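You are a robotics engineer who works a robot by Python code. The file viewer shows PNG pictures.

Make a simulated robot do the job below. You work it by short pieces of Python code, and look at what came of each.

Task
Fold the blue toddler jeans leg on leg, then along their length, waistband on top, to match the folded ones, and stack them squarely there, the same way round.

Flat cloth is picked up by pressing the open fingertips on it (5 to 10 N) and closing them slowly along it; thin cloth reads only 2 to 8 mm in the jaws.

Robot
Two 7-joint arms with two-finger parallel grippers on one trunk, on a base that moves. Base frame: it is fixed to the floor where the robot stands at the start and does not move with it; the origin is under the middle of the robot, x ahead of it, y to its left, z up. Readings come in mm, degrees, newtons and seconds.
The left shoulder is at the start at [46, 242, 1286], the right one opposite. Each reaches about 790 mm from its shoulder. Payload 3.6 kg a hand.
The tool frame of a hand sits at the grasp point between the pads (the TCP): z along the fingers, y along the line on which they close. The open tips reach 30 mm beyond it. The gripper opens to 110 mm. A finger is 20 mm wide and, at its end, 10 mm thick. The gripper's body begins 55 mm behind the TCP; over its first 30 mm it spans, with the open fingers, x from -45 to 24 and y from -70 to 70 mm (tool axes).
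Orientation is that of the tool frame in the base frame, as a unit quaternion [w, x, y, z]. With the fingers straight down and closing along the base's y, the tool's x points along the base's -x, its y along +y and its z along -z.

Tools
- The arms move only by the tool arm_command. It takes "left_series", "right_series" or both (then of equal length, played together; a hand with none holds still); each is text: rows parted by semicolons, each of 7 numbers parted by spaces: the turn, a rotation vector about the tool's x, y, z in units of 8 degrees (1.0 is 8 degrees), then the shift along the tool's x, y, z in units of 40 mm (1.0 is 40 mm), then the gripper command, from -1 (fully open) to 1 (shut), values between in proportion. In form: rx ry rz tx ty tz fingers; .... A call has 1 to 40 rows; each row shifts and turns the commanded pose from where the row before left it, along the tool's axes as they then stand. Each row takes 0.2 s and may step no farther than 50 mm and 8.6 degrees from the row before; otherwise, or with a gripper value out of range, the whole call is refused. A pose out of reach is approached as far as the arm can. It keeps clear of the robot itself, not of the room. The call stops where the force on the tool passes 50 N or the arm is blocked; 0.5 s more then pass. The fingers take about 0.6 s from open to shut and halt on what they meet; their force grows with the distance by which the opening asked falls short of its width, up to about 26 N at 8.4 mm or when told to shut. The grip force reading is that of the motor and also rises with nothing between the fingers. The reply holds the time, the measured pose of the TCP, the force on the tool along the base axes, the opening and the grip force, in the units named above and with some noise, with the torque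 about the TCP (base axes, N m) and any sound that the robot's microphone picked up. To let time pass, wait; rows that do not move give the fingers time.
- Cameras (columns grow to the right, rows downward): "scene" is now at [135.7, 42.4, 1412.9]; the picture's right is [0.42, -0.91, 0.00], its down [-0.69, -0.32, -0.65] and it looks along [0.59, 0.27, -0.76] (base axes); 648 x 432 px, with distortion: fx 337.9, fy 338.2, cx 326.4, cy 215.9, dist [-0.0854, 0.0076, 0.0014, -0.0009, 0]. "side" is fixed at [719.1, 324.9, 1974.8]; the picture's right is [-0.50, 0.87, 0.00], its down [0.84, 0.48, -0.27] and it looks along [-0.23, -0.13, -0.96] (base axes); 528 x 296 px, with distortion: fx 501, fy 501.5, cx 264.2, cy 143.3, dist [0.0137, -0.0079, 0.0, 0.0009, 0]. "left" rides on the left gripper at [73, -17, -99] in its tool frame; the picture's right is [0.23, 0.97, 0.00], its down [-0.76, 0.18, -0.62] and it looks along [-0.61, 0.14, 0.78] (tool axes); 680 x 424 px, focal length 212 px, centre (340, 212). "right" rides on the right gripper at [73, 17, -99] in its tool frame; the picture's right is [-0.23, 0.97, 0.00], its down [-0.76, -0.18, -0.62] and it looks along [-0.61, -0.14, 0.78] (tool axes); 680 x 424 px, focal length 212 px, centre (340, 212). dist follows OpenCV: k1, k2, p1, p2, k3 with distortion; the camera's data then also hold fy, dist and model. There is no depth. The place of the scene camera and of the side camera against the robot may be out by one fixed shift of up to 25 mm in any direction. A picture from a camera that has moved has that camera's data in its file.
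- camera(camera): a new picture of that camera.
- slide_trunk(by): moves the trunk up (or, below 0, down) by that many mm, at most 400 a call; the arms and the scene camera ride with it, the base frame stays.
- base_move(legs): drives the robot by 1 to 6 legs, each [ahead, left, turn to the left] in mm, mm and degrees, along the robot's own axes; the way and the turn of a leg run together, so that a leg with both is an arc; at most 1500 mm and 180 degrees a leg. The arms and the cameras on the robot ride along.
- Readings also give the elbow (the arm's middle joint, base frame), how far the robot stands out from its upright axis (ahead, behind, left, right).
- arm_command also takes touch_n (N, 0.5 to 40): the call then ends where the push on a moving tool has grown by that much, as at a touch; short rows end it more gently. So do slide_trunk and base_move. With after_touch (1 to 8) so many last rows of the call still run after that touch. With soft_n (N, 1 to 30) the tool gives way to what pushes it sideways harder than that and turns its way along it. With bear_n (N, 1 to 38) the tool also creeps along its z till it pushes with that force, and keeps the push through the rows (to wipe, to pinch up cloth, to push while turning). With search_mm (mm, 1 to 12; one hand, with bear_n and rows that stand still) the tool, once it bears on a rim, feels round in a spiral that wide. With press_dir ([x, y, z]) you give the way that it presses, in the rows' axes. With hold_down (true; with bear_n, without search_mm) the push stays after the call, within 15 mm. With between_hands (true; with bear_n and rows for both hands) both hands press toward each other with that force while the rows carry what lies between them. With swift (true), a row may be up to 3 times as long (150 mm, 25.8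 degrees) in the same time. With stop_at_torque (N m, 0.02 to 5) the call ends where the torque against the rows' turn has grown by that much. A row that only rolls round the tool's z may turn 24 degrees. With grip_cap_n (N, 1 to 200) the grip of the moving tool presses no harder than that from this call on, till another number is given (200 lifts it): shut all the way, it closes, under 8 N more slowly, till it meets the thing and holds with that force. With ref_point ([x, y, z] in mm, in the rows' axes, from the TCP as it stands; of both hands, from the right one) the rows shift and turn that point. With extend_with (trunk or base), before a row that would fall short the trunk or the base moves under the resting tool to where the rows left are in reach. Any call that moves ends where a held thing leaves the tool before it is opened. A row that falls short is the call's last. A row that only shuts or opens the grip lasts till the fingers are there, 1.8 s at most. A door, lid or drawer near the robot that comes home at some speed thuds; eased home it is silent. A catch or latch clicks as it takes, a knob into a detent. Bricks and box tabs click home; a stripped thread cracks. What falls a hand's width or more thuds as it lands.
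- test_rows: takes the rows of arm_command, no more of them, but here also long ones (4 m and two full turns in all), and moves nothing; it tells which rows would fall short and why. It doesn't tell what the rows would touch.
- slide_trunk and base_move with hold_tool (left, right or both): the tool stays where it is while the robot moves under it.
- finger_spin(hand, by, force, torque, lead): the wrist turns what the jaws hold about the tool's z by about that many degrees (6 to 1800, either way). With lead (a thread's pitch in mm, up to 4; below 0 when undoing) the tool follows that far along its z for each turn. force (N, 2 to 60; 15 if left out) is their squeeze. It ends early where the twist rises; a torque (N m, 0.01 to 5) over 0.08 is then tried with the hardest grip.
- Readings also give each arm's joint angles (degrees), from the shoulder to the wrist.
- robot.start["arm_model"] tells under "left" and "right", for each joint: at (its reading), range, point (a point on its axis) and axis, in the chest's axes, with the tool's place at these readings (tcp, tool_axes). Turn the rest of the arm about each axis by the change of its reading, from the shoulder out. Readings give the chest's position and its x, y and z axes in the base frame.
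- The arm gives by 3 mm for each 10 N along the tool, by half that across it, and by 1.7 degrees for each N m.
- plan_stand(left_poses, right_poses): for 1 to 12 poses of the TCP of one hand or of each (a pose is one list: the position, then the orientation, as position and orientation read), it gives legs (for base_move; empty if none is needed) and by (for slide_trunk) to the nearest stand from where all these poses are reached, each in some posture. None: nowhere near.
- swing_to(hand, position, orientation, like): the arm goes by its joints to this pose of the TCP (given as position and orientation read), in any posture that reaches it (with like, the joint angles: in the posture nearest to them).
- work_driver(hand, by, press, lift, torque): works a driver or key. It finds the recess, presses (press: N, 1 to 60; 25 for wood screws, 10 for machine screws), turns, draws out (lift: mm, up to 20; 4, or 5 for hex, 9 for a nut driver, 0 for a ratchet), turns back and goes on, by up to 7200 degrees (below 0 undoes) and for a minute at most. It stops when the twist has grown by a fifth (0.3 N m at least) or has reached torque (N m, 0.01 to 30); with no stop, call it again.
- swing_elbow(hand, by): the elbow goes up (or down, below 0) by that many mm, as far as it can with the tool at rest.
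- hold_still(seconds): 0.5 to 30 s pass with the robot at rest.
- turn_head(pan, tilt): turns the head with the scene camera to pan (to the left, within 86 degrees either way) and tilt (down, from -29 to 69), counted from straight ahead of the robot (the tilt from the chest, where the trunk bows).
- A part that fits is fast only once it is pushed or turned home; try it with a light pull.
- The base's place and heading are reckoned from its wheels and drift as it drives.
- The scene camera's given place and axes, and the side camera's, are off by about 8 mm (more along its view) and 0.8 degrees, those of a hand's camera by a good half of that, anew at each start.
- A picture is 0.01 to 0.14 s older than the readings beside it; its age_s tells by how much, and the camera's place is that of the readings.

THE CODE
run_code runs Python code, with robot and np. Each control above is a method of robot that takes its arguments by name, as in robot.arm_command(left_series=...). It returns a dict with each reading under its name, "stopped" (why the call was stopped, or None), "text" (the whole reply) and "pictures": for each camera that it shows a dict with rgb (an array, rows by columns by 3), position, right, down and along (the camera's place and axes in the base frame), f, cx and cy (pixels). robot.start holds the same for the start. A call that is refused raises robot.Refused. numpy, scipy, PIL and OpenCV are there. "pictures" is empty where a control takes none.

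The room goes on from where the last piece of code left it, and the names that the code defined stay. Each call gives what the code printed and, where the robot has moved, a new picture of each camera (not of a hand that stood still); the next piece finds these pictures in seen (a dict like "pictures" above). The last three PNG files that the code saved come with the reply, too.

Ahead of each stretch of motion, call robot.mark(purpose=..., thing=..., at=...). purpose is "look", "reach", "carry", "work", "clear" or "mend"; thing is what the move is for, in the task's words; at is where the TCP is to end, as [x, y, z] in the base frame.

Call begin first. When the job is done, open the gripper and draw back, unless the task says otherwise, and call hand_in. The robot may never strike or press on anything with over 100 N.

Request:
begin()

```text
The code runs in /workdir/runs/start0.
time: 0.0
left_position: [307.7, 338.7, 1070.3]
left_orientation: [0.002, -0.002, 1.0, 0.004]
left_ft_force: [0.0, 0.0, 0.0]
left_ft_torque: [0.0, 0.0, 0.0]
left_width: 109.8
left_grip_force: 0.0
left_joint angles: [41.2, 80.3, -39.6, 136.2, 121.2, -115.7, 90.7]
left_elbow: [107.1, 546.0, 1243.1]
right_position: [283.1, 33.8, 1037.6]
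right_orientation: [0.0, -0.001, 1.0, -0.003]
right_ft_force: [0.0, 0.0, 0.0]
right_ft_torque: [0.0, 0.0, 0.0]
right_width: 109.8
right_grip_force: 0.0
right_joint angles: [90.0, 5.5, -97.9, 115.9, -129.0, 102.1, -100.9]
right_elbow: [358.0, -242.8, 1260.0]
trunk travel left (down, up): [-401.0, 362.0]
robot x, y, heading: [-1.0, 1.0, -0.1]
stands out: [420.0, 270.0, 620.0, 310.0]
chest position: [26.6, 0.3, 1287.8]
chest axes: [[0.9974, 0.0, -0.0726], [0.0, 1.0, -0.0002], [0.0726, 0.0002, 0.9974]]
head pan, tilt: [24.7, 49.2]
at 0 s; pictures: scene, right, left, side
```

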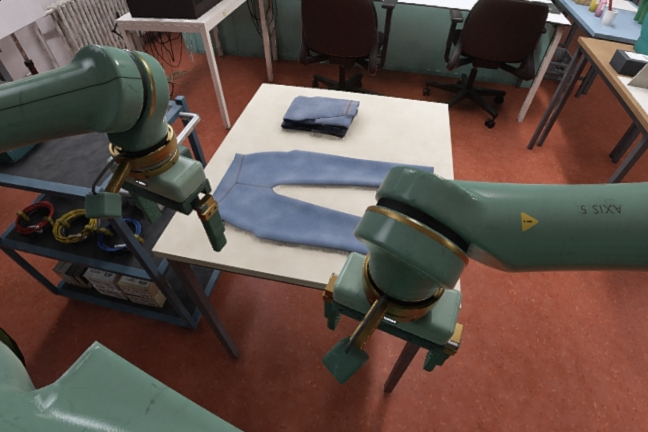

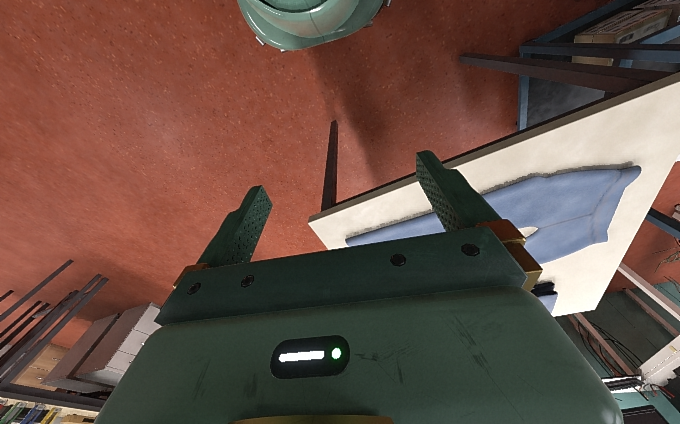

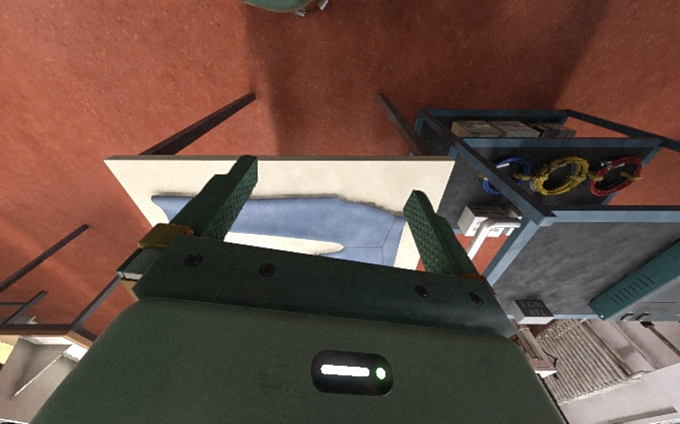

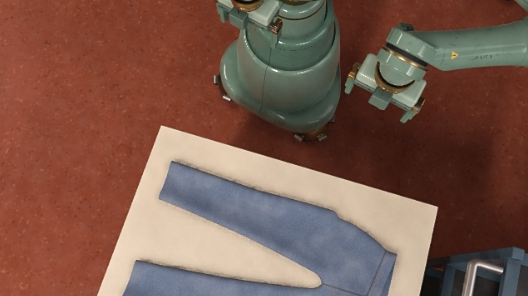

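```python
from PIL import Image
import cv2
print(robot.start.keys())
for k,p in robot.start['pictures'].items():
    print(k,{a:b for a,b in p.items() if a!='rgb'}, p['rgb'].shape)
P0=robot.start['pictures']
def up(p,name,box=None,s=3):
    im=Image.fromarray(p['rgb'] if isinstance(p,dict) else p)
    if box: im=im.crop(box)
    im=im.resize((int(im.width*s),int(im.height*s)),Image.BICUBIC); im.save(name)
up(P0['scene'],'a.png',(140,70,480,300),4)
up(P0['scene'],'b.png',(270,85,370,145),12)
up(P0['side'],'c.png',None,3)
print(robot.start['arm_model'])
```

```text
dict_keys(['stopped', 'text', 'time', 'left_position', 'left_orientation', 'left_ft_force', 'left_ft_torque', 'left_width', 'left_grip_force', 'left_joint angles', 'left_elbow', 'right_position', 'right_orientation', 'right_ft_force', 'right_ft_torque', 'right_width', 'right_grip_force', 'right_joint angles', 'right_elbow', 'trunk travel left (down, up)', 'robot x, y, heading', 'stands out', 'chest position', 'chest axes', 'head pan, tilt', 'pictures', 'arm_model'])
scene {'position': array([ 135.7,   42.4, 1412.9]), 'right': array([ 0.4183, -0.9083,  0.    ]), 'down': array([-0.688 , -0.3168, -0.6529]), 'along': array([ 0.5931,  0.2731, -0.7574]), 'f': 337.9, 'cx': 326.4, 'cy': 215.9, 'fy': 338.2, 'dist': array([-0.0854,  0.0076,  0.0014, -0.0009,  0.    ]), 'model': 'radial', 'age_s': 0.027} (432, 648, 3)
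right {'position': array([ 209.3,   51. , 1135.8]), 'right': array([ 0.2265,  0.974 , -0.0044]), 'down': array([ 0.762 , -0.1745,  0.6238]), 'along': array([ 0.6067, -0.1447, -0.7816]), 'f': 212.0, 'cx': 340.0, 'cy': 212.0, 'age_s': 0.021} (424, 680, 3)
left {'position': array([ 234.1,  321.4, 1168.5]), 'right': array([-0.2292,  0.9734,  0.0062]), 'down': array([0.7589, 0.1747, 0.6274]), 'along': array([ 0.6096,  0.1485, -0.7788]), 'f': 212.0, 'cx': 340.0, 'cy': 212.0, 'age_s': 0.028} (424, 680, 3)
side {'position': array([ 719.1,  324.9, 1974.8]), 'right': array([-0.4964,  0.8681,  0.    ]), 'down': array([ 0.8359,  0.478 , -0.2697]), 'along': array([-0.2342, -0.1339, -0.9629]), 'f': 501.0, 'cx': 264.2, 'cy': 143.3, 'fy': 501.5, 'dist': array([ 0.0137, -0.0079,  0.    ,  0.0009,  0.    ]), 'model': 'radial', 'age_s': 0.112} (296, 528, 3)
{'left': {'at': [41.21, 80.28, -39.56, 136.21, 121.18, -115.69, 90.66], 'range': [[-66.0, 170.0], [-23.0, 147.0], [-147.0, 147.0], [2.0, 144.0], [-164.0, 164.0], [-164.0, 164.0], [-172.0, 172.0]], 'point': [[19.5, 173.4, 0.3], [19.5, 241.5, 0.3], [29.9, 333.7, -11.6], [83.2, 545.9, -38.2], [162.3, 491.0, -29.3], [281.2, 337.1, -6.5], [285.5, 337.5, -61.3]], 'axis': [[0.0, -1.0, -0.0002], [0.752, -0.0001, 0.6591], [-0.1113, -0.9857, 0.1268], [0.0219, -0.13, -0.9913], [-0.6072, 0.7859, -0.1165], [-0.9019, 0.0036, 0.4319], [-0.0772, -0.0072, 0.997]], 'slides': [False, False, False, False, False, False, False], 'tcp': [295.9, 338.5, -195.9], 'tool_axes': [[-0.997, -0.0033, -0.0772], [-0.0039, 1.0, 0.007], [0.0772, 0.0072, -0.997]]}, 'right': {'at': [90.0, 5.53, -97.87, 115.89, -129.03, 102.09, -100.86], 'range': [[-66.0, 170.0], [-23.0, 147.0], [-147.0, 147.0], [2.0, 144.0], [-164.0, 164.0], [-164.0, 164.0], [-172.0, 172.0]], 'point': [[19.5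, -173.9, 0.2], [19.5, -242.0, 0.2], [112.7, -251.0, 0.2], [332.8, -243.3, -3.7], [328.0, -147.6, -16.7], [259.8, 34.3, -40.8], [263.8, 34.1, -95.7]], 'axis': [[0.0, -1.0, -0.0002], [0.0004, 0.0002, -1.0], [0.9953, -0.0963, 0.0004], [0.0128, 0.136, 0.9906], [-0.3487, 0.9291, -0.1231], [-0.8117, 0.1593, -0.5619], [0.0733, -0.0044, -0.9973]], 'slides': [False, False, False, False, False, False, False], 'tcp': [273.7, 33.5, -230.3], 'tool_axes': [[-0.9973, -0.0019, -0.0733], [-0.0016, 1.0, -0.0045], [0.0733, -0.0044, -0.9973]]}}
at 0 s; pictures: a.png, b.png, c.png
```

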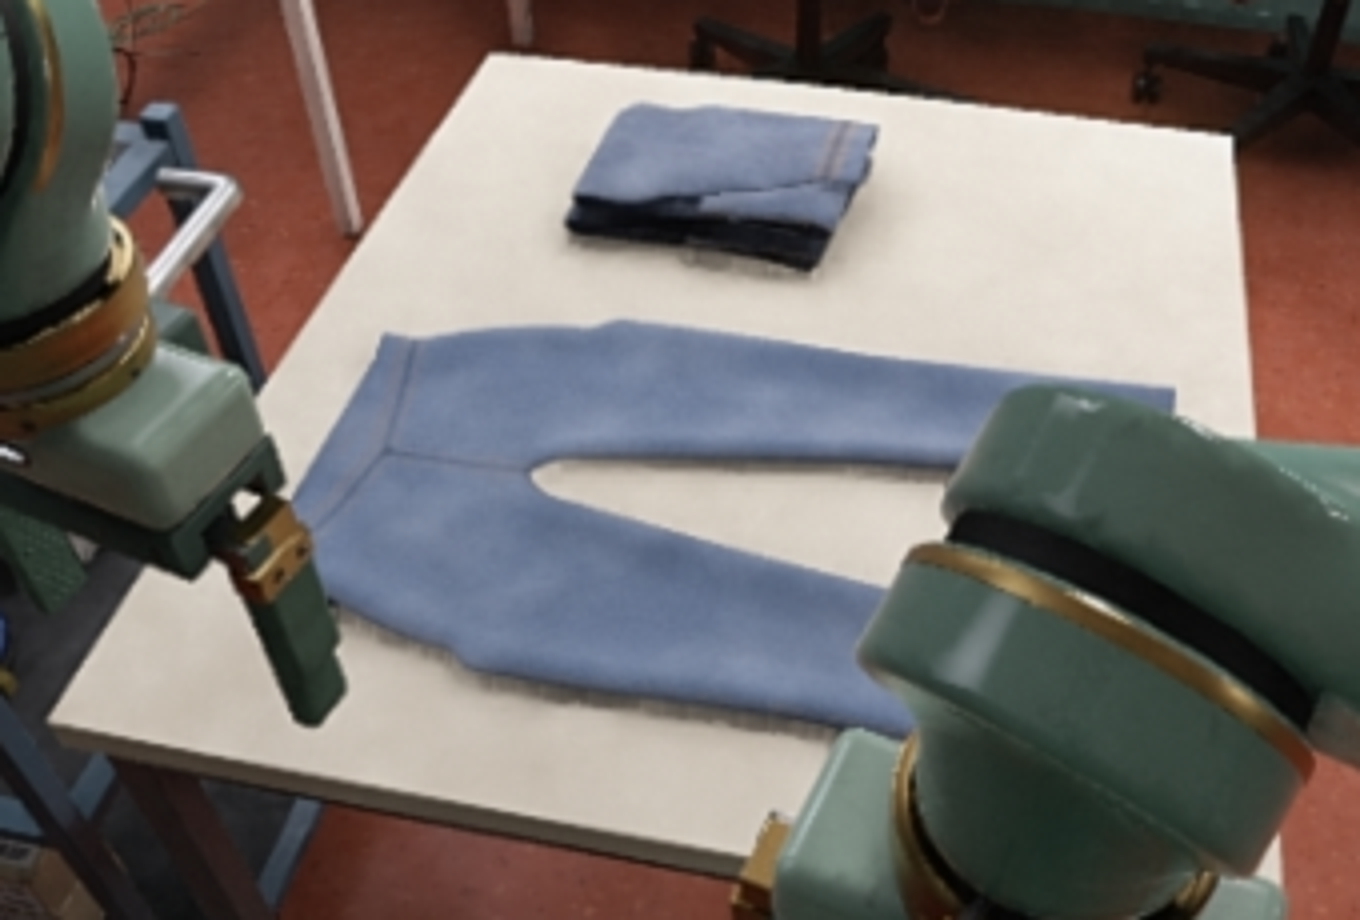

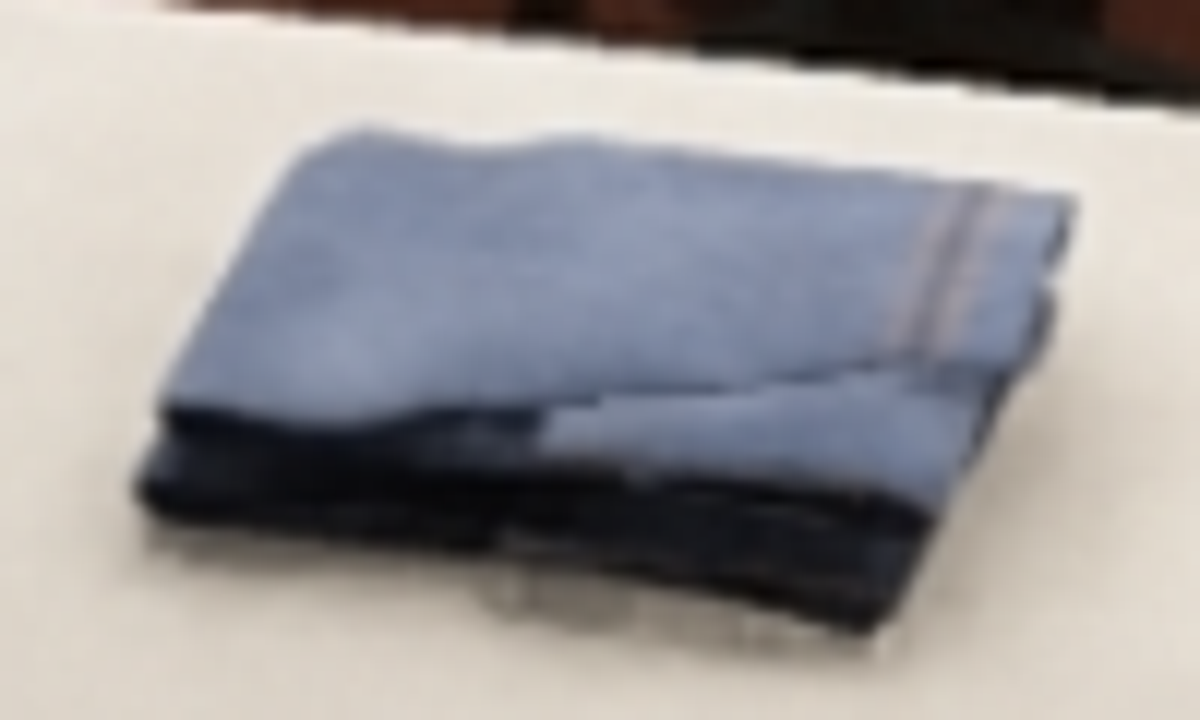

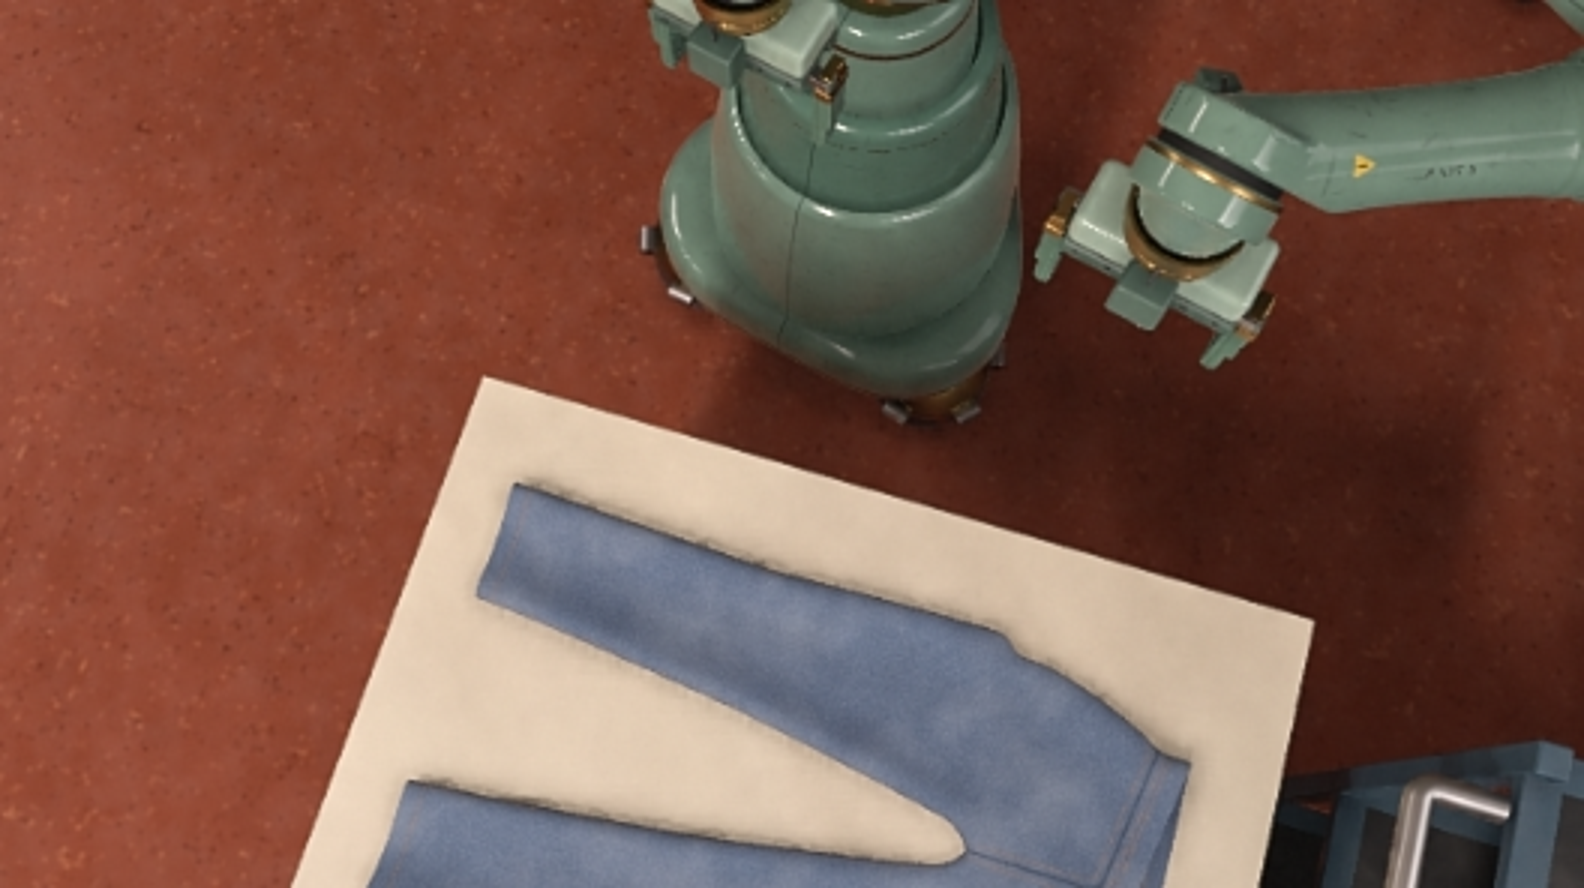

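```python
from scipy.spatial.transform import Rotation as Rot
from scipy.optimize import least_squares
def Kd(p):
    K=np.array([[p['f'],0,p['cx']],[0,p.get('fy',p['f']),p['cy']],[0,0,1.]])
    return K,np.array(p.get('dist',np.zeros(5)),float)
def Rc(p): return np.array([p['right'],p['down'],p['along']],float)
def ray(p,u,v):
    K,d=Kd(p)
    x=cv2.undistortPointsIter(np.array([[[u,v]]],float),K,d,None,None,(3,100,1e-9))[0,0]
    r=Rc(p).T@np.array([x[0],x[1],1]); return r/np.linalg.norm(r)
def onz(p,u,v,z):
    r=ray(p,u,v); o=np.array(p['position']); return o+r*(z-o[2])/r[2]
def proj(p,X):
    X=np.atleast_2d(np.array(X,float)); K,d=Kd(p)
    c=(X-p['position'])@Rc(p).T
    x=c[:,0]/c[:,2]; y=c[:,1]/c[:,2]; r2=x*x+y*y
    k=1+d[0]*r2+d[1]*r2**2+d[4]*r2**3
    xd=x*k+2*d[2]*x*y+d[3]*(r2+2*x*x); yd=y*k+d[2]*(r2+2*y*y)+2*d[3]*x*y
    uv=np.stack([K[0,0]*xd+K[0,2],K[1,1]*yd+K[1,2]],1)
    uv[(c[:,2]<=0)|(r2>5)]=-1e4
    return uv
def tri(obs):
    A=np.zeros((3,3));b=np.zeros(3)
    for p,u,v in obs:
        r=ray(p,u,v);M=np.eye(3)-np.outer(r,r);A+=M;b+=M@p['position']
    X=np.linalg.solve(A,b)
    return X,[np.round(proj(p,X)[0]-[u,v],1) for p,u,v in obs]
up(P0['left'],'a.png',(90,130,480,290),4)
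up(P0['right'],'b.png',(290,60,680,330),4)
print(tri([(P0['scene'],152.2,249.8),(P0['side'],437.5,206.7),(P0['left'],454,160)]))
print(tri([(P0['scene'],152.2,249.8),(P0['side'],437.5,206.7)]))
print(tri([(P0['side'],161.2,125.3),(P0['left'],104,160),(P0['right'],308,222)]))
print(tri([(P0['left'],104,160),(P0['right'],308,222)]))
print('crotch',tri([(P0['scene'],272,188),(P0['side'],321,284),(P0['left'],344,247)]))
```

```text
(array([362.47121008, 591.17718147, 780.99556265]), [array([-0.5,  2.1]), array([-2.1,  0. ]), array([2.5, 2.3])])
(array([363.78451498, 591.87423125, 786.91114968]), [array([-1.3,  0. ]), array([-1.2,  0.3])])
(array([515.06033538, -94.22999462, 767.30543975]), [array([-0.9,  0.1]), array([-0.8, -3.8]), array([1.7, 2.2])])
(array([ 524.12909858, -102.56225925,  756.59437768]), [array([ 1. , -2.8]), array([0.1, 2.5])])
crotch (array([654.09599317, 436.95506647, 783.87500697]), [array([0.9, 1.1]), array([-0.1, -0.4]), array([1.1, 1.1])])
at 0 s; pictures: a.png, b.png
```

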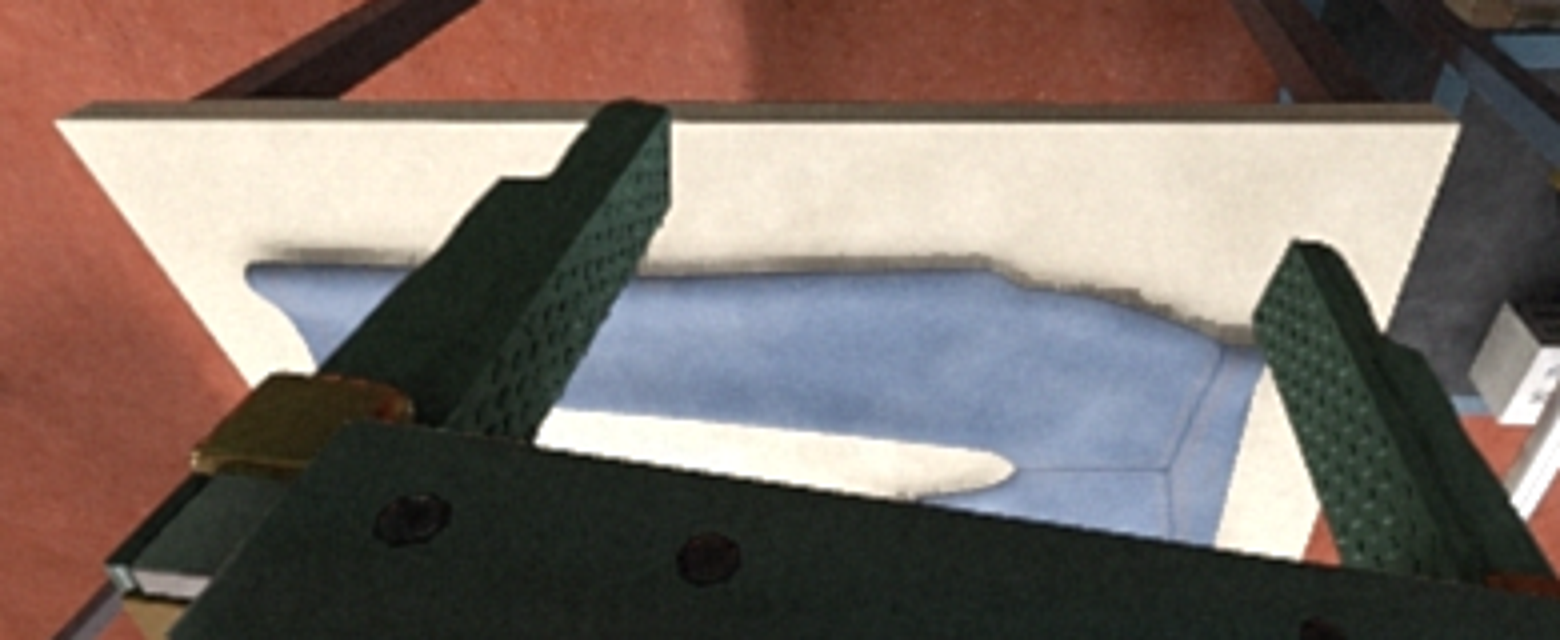

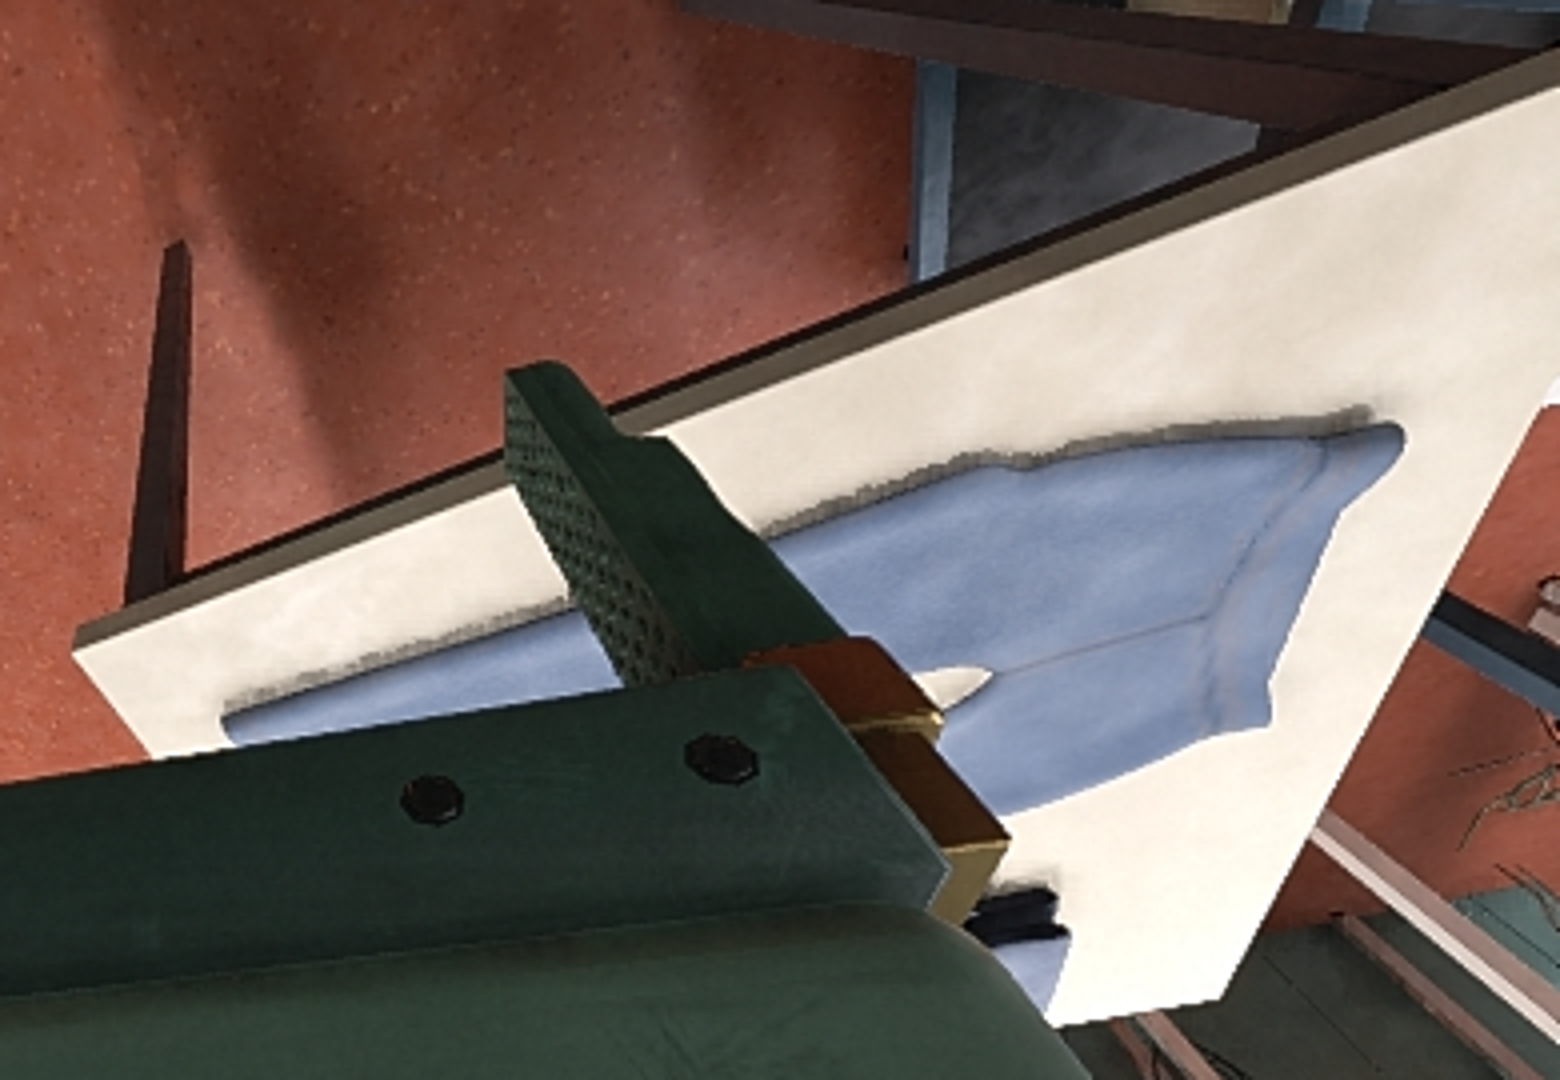

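```python
TH=np.radians(12.6)
EA=np.array([np.cos(TH),np.sin(TH),0]); EB=np.array([-np.sin(TH),np.cos(TH),0])
def W(a,b,z): return a*EA+b*EB+np.array([0,0,z])
def T(X): X=np.array(X,float); return np.array([X@EA,X@EB,X[2]])
def top(p,z,ar=(430,1330),br=(-260,560),s=1.4,grid=50):
    H=int((ar[1]-ar[0])*s); Wd=int((br[1]-br[0])*s)
    a=ar[1]-np.arange(H)/s; b=br[1]-np.arange(Wd)/s
    A,B=np.meshgrid(a,b,indexing='ij')
    X=A[...,None]*EA+B[...,None]*EB+np.array([0,0,z])
    uv=proj(p,X.reshape(-1,3)).reshape(H,Wd,2).astype(np.float32)
    im=cv2.remap(np.ascontiguousarray(p['rgb']),uv[...,0],uv[...,1],cv2.INTER_CUBIC)
    if grid:
        ov=im.copy()
        for aa in range(int(np.ceil(ar[0]/grid)*grid),int(ar[1]),grid):
            y=int((ar[1]-aa)*s); cv2.line(ov,(0,y),(Wd,y),(0,255,0),1); cv2.putText(im,str(aa),(2,y-2),0,0.45,(255,255,0),1);cv2.putText(ov,str(aa),(2,y-2),0,0.45,(255,255,0),1)
        for bb in range(int(np.ceil(br[0]/grid)*grid),int(br[1]),grid):
            x=int((br[1]-bb)*s); cv2.line(ov,(x,0),(x,H),(0,255,0),1); cv2.putText(im,str(bb),(x+2,12),0,0.45,(255,255,0),1);cv2.putText(ov,str(bb),(x+2,12),0,0.45,(255,255,0),1)
        im=cv2.addWeighted(im,0.7,ov,0.3,0)
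    return im
def sv(im,n): Image.fromarray(im).save(n)
sv(top(P0['scene'],778),'a.png'); sv(top(P0['side'],778),'b.png')
S=P0['scene'];L=P0['left'];R=P0['right'];D=P0['side']
def pt(o): 
    X,e=tri(o); print(np.round(T(X)),e)
pt([(S,152.2,249.8),(D,437.5,206.7),(L,455,161)])
pt([(D,161.2,125.3),(L,104,160),(R,308.2,222.7)])
pt([(S,272.3,188),(D,321.3,284),(L,344,247.5),(R,538,228.8)])
pt([(S,262.2,83.5),(R,595.5,309.7)])
pt([(S,236,153.5),(R,607.5,241)])
for z in (770,780):
  for uv in [(262.2,83.5),(448,104),(152.2,249.8)]: print(z,T(onz(S,*uv,z)))
```

```text
[483. 498. 782.] [array([-0.7,  1.6]), array([-1.8,  0.1]), array([1.8, 1.7])]
[ 482. -204.  768.] [array([-0.8,  0.1]), array([-1. , -3.4]), array([1.7, 1.9])]
[737. 283. 773.] [array([1.6, 3.2]), array([-1.4,  0.9]), array([ 0.9, -1.6]), array([5.5, 3.4])]
[1390.  554.  719.] [array([ 0.4, -0.1]), array([ 0.5, -0.2])]
[913. 475. 730.] [array([-0.5,  0.3]), array([-0.6,  0.5])]
770 [1296.53302454  515.34677517  770.        ]
770 [1300.85553938 -191.0126428   770.        ]
770 [494.2692741  508.24827653 770.        ]
780 [1278.56986003  507.51398714  780.        ]
780 [1282.82514023 -187.85835013  780.        ]
780 [488.78493601 500.52590223 780.        ]
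at 0 s; pictures: a.png, b.png
```

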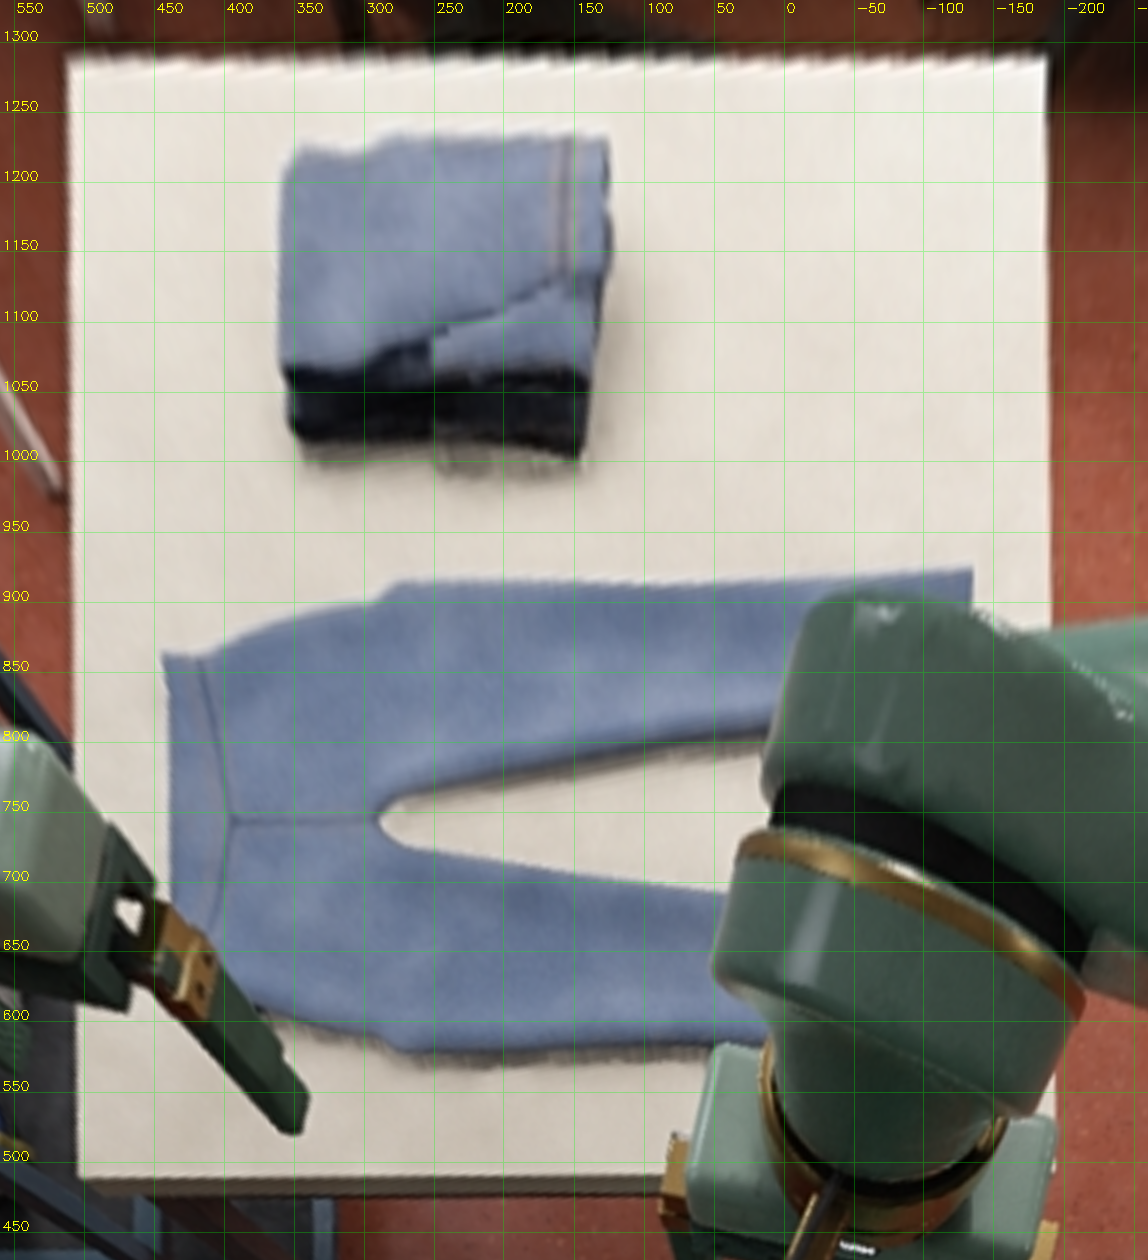

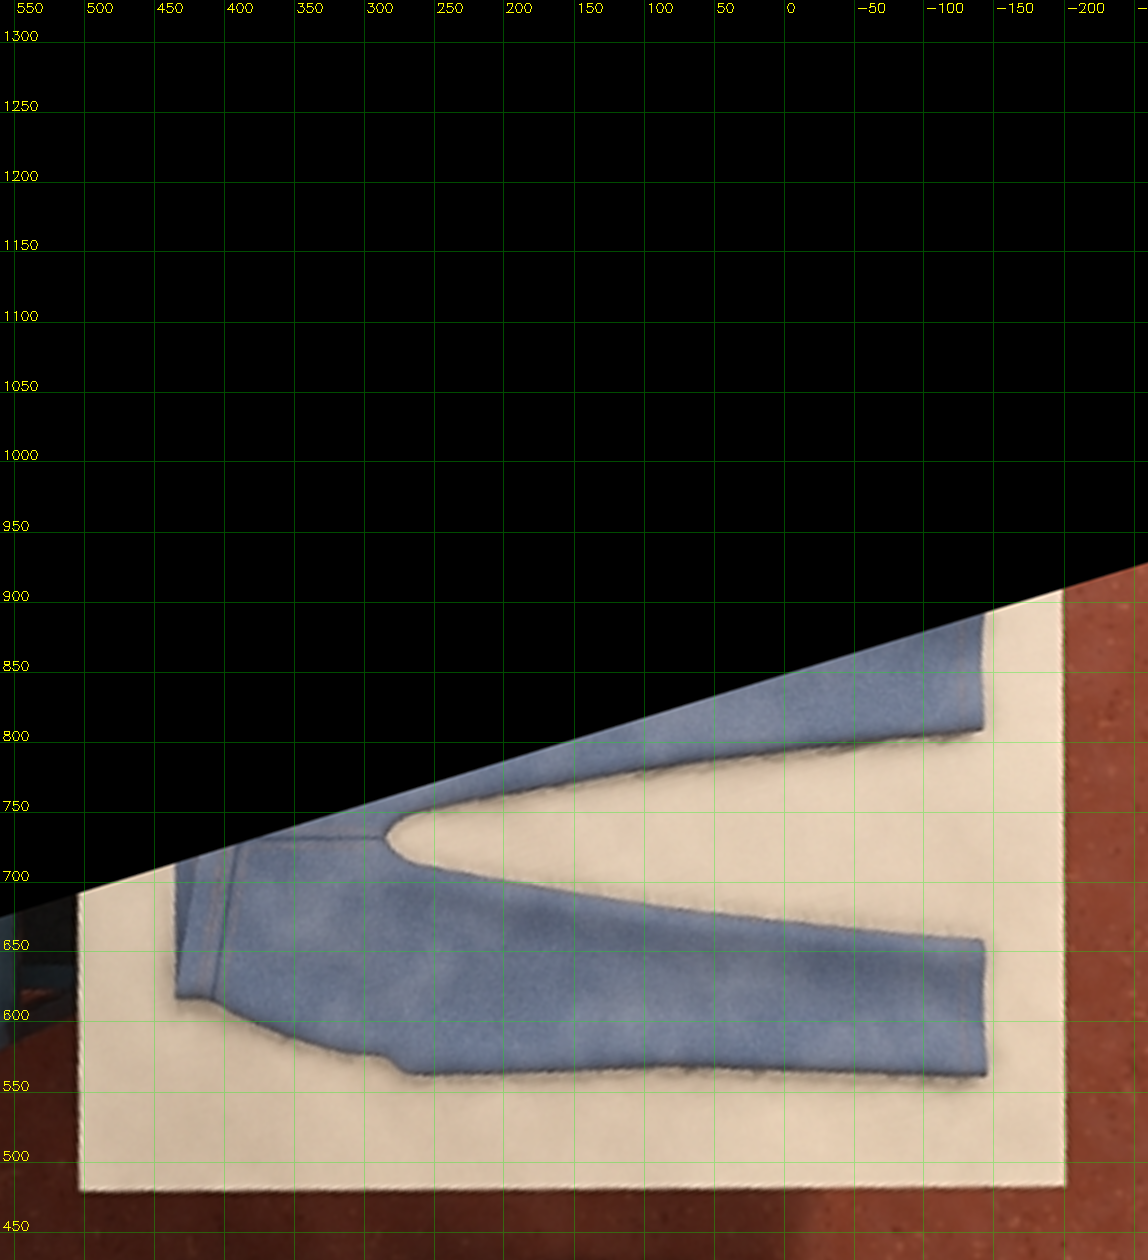

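```python
def quat(Rm):
    q=Rot.from_matrix(Rm).as_quat(); return [float(q[3]),float(q[0]),float(q[1]),float(q[2])]
def mat(q): return Rot.from_quat([q[1],q[2],q[3],q[0]]).as_matrix()
RT=np.array([EA,EB,[0,0,1]]).T
R0=np.array([[-1,0,0],[0,1,0],[0,0,-1.]])
def ori(yaw=0,pa=0,pb=0):
    # yaw about z (table frame); then lean the fingers toward +a by pa, toward +b by pb
    return RT@Rot.from_euler('x',pb,degrees=True).as_matrix()@Rot.from_euler('y',-pa,degrees=True).as_matrix()@Rot.from_euler('z',yaw,degrees=True).as_matrix()@R0
def pose(a,b,z,Rm): return [float(x) for x in W(a,b,z)]+quat(Rm)
def ps(l,r):
    try:
        o=robot.plan_stand(left_poses=l,right_poses=r); print(o.get('text'))
    except Exception as e: print('ERR',e)
ps([pose(850,400,805,ori(0))],[pose(880,-110,805,ori(0))])
ps([pose(850,400,805,ori(0)),pose(620,400,815,ori(0))],[pose(880,-110,805,ori(0)),pose(590,-110,815,ori(0))])
ps([pose(1090,345,865,ori(0))],[pose(1090,150,865,ori(0))])
ps([pose(1090,345,865,ori(0,30))],[pose(1090,150,865,ori(0,30))])
for z in (800,815,830,845): sv(top(S,z,(950,1250),(90,420),3.0,50),f't{z}.png')
sv(np.hstack([np.array(Image.open(f't{z}.png')) for z in (815,830)]),'a.png')
up(R,'b.png',(510,270,580,330),14)
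up(D,'c.png',(190,0,380,160),7)
```

```text
legs: [[300.0, 150.0, 0.0], [0.0, 0.0, 15.0]]
by: -200.0
legs: [[300.0, 225.0, 0.0], [0.0, 0.0, 15.0]]
by: -100.0
legs: None
by: None
legs: None
by: None
at 0 s; pictures: scene, side, a.png, b.png, c.png
```

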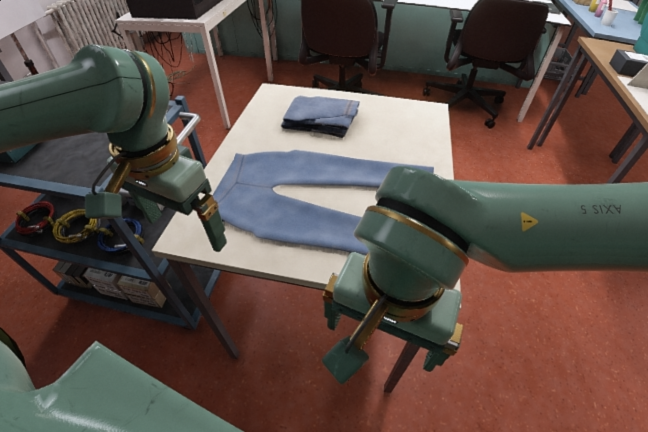

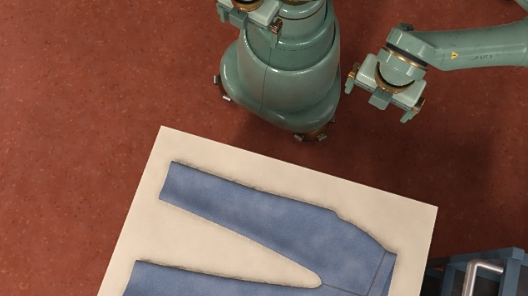

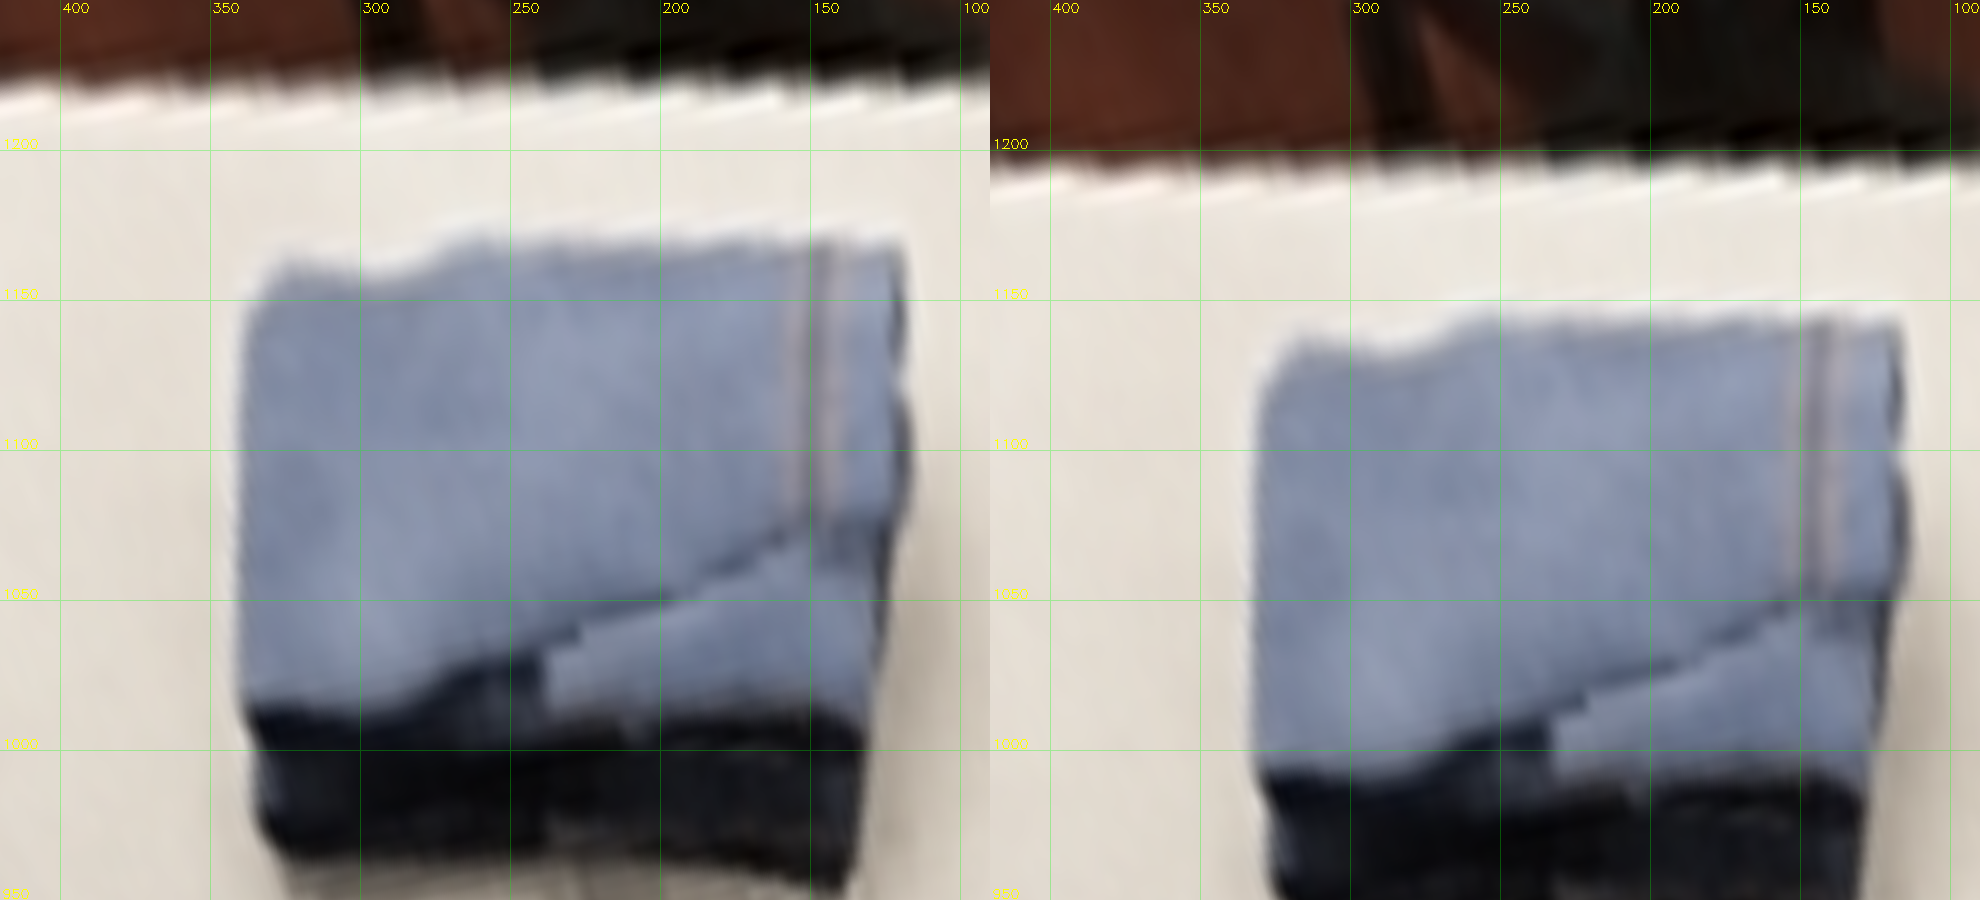

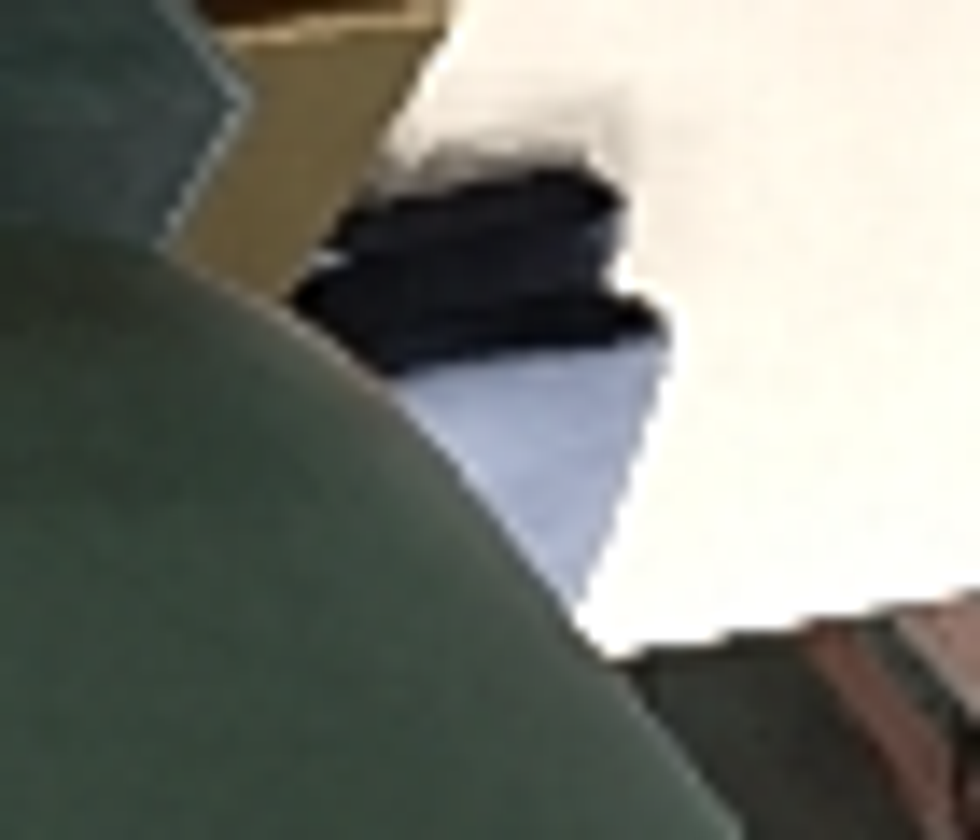

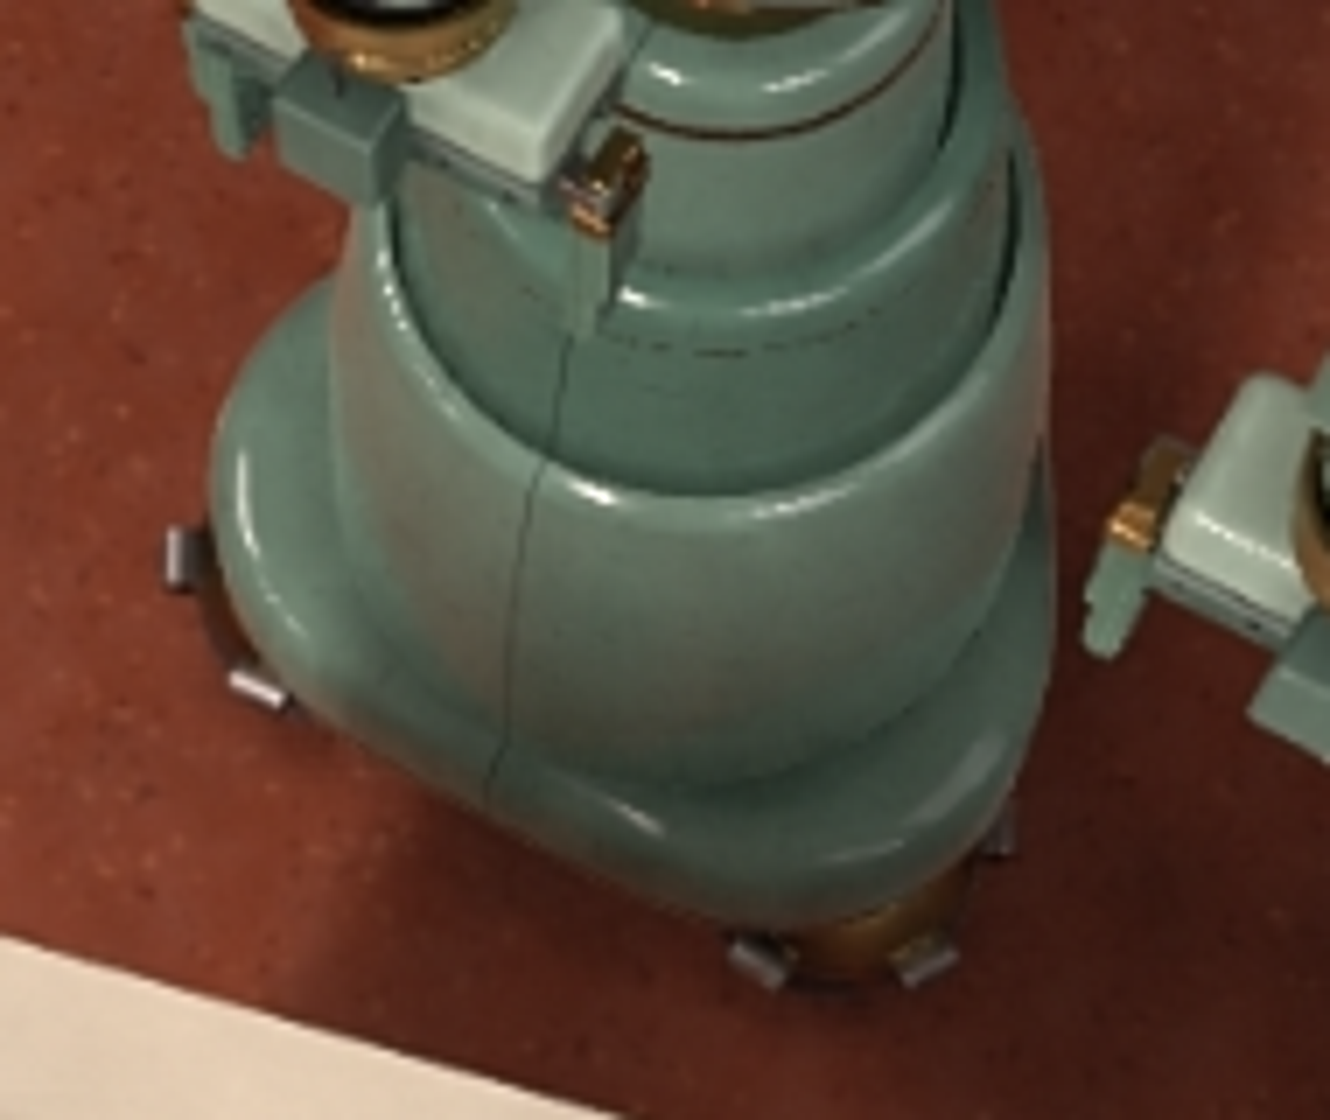

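```python
im=np.array(Image.fromarray(D['rgb']).crop((190,0,380,160)).resize((190*6,160*6),Image.BICUBIC))
t=np.linspace(0,2*np.pi,100)
for z,r,c in [(500,170,(255,0,0)),(650,150,(255,255,0)),(775,130,(0,255,255)),(775,150,(255,0,255)),(0,270,(255,255,255))]:
    uv=proj(D,np.stack([r*np.cos(t),r*np.sin(t),z+0*t],1))
    cv2.polylines(im,[np.int32((uv+0.5-[190,0])*6)],True,c,1)
sv(im,'a.png')
for a in (900,950,1000,1050):
    print(a); ps([pose(a,345,865,ori(0))],[pose(a,150,865,ori(0))])
for pa in (30,45,60,80):
    print('pa',pa); ps([pose(1070,345,865,ori(0,pa))],[pose(1070,150,865,ori(0,pa))])
for a in (600,700,750,800):
    print(a); ps([pose(a,345,805,ori(0))],[pose(a,-100,805,ori(0))])
```

```text
900
legs: [[300.0, 150.0, 0.0], [0.0, 0.0, 15.0]]
by: -200.0
950
legs: None
by: None
1000
legs: None
by: None
1050
legs: None
by: None
pa 30
legs: None
by: None
pa 45
legs: None
by: None
pa 60
legs: [[300.0, 150.0, 0.0], [0.0, 0.0, 15.0]]
by: -200.0
pa 80
legs: [[300.0, 150.0, 0.0], [0.0, 0.0, 15.0]]
by: -200.0
600
legs: [[75.0, 75.0, 0.0]]
by: -200.0
700
legs: [[150.0, 150.0, 0.0]]
by: -200.0
750
legs: [[150.0, 150.0, 0.0]]
by: -300.0
800
legs: [[300.0, 225.0, 0.0]]
by: -100.0
at 0 s; pictures: scene, side, a.png
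```

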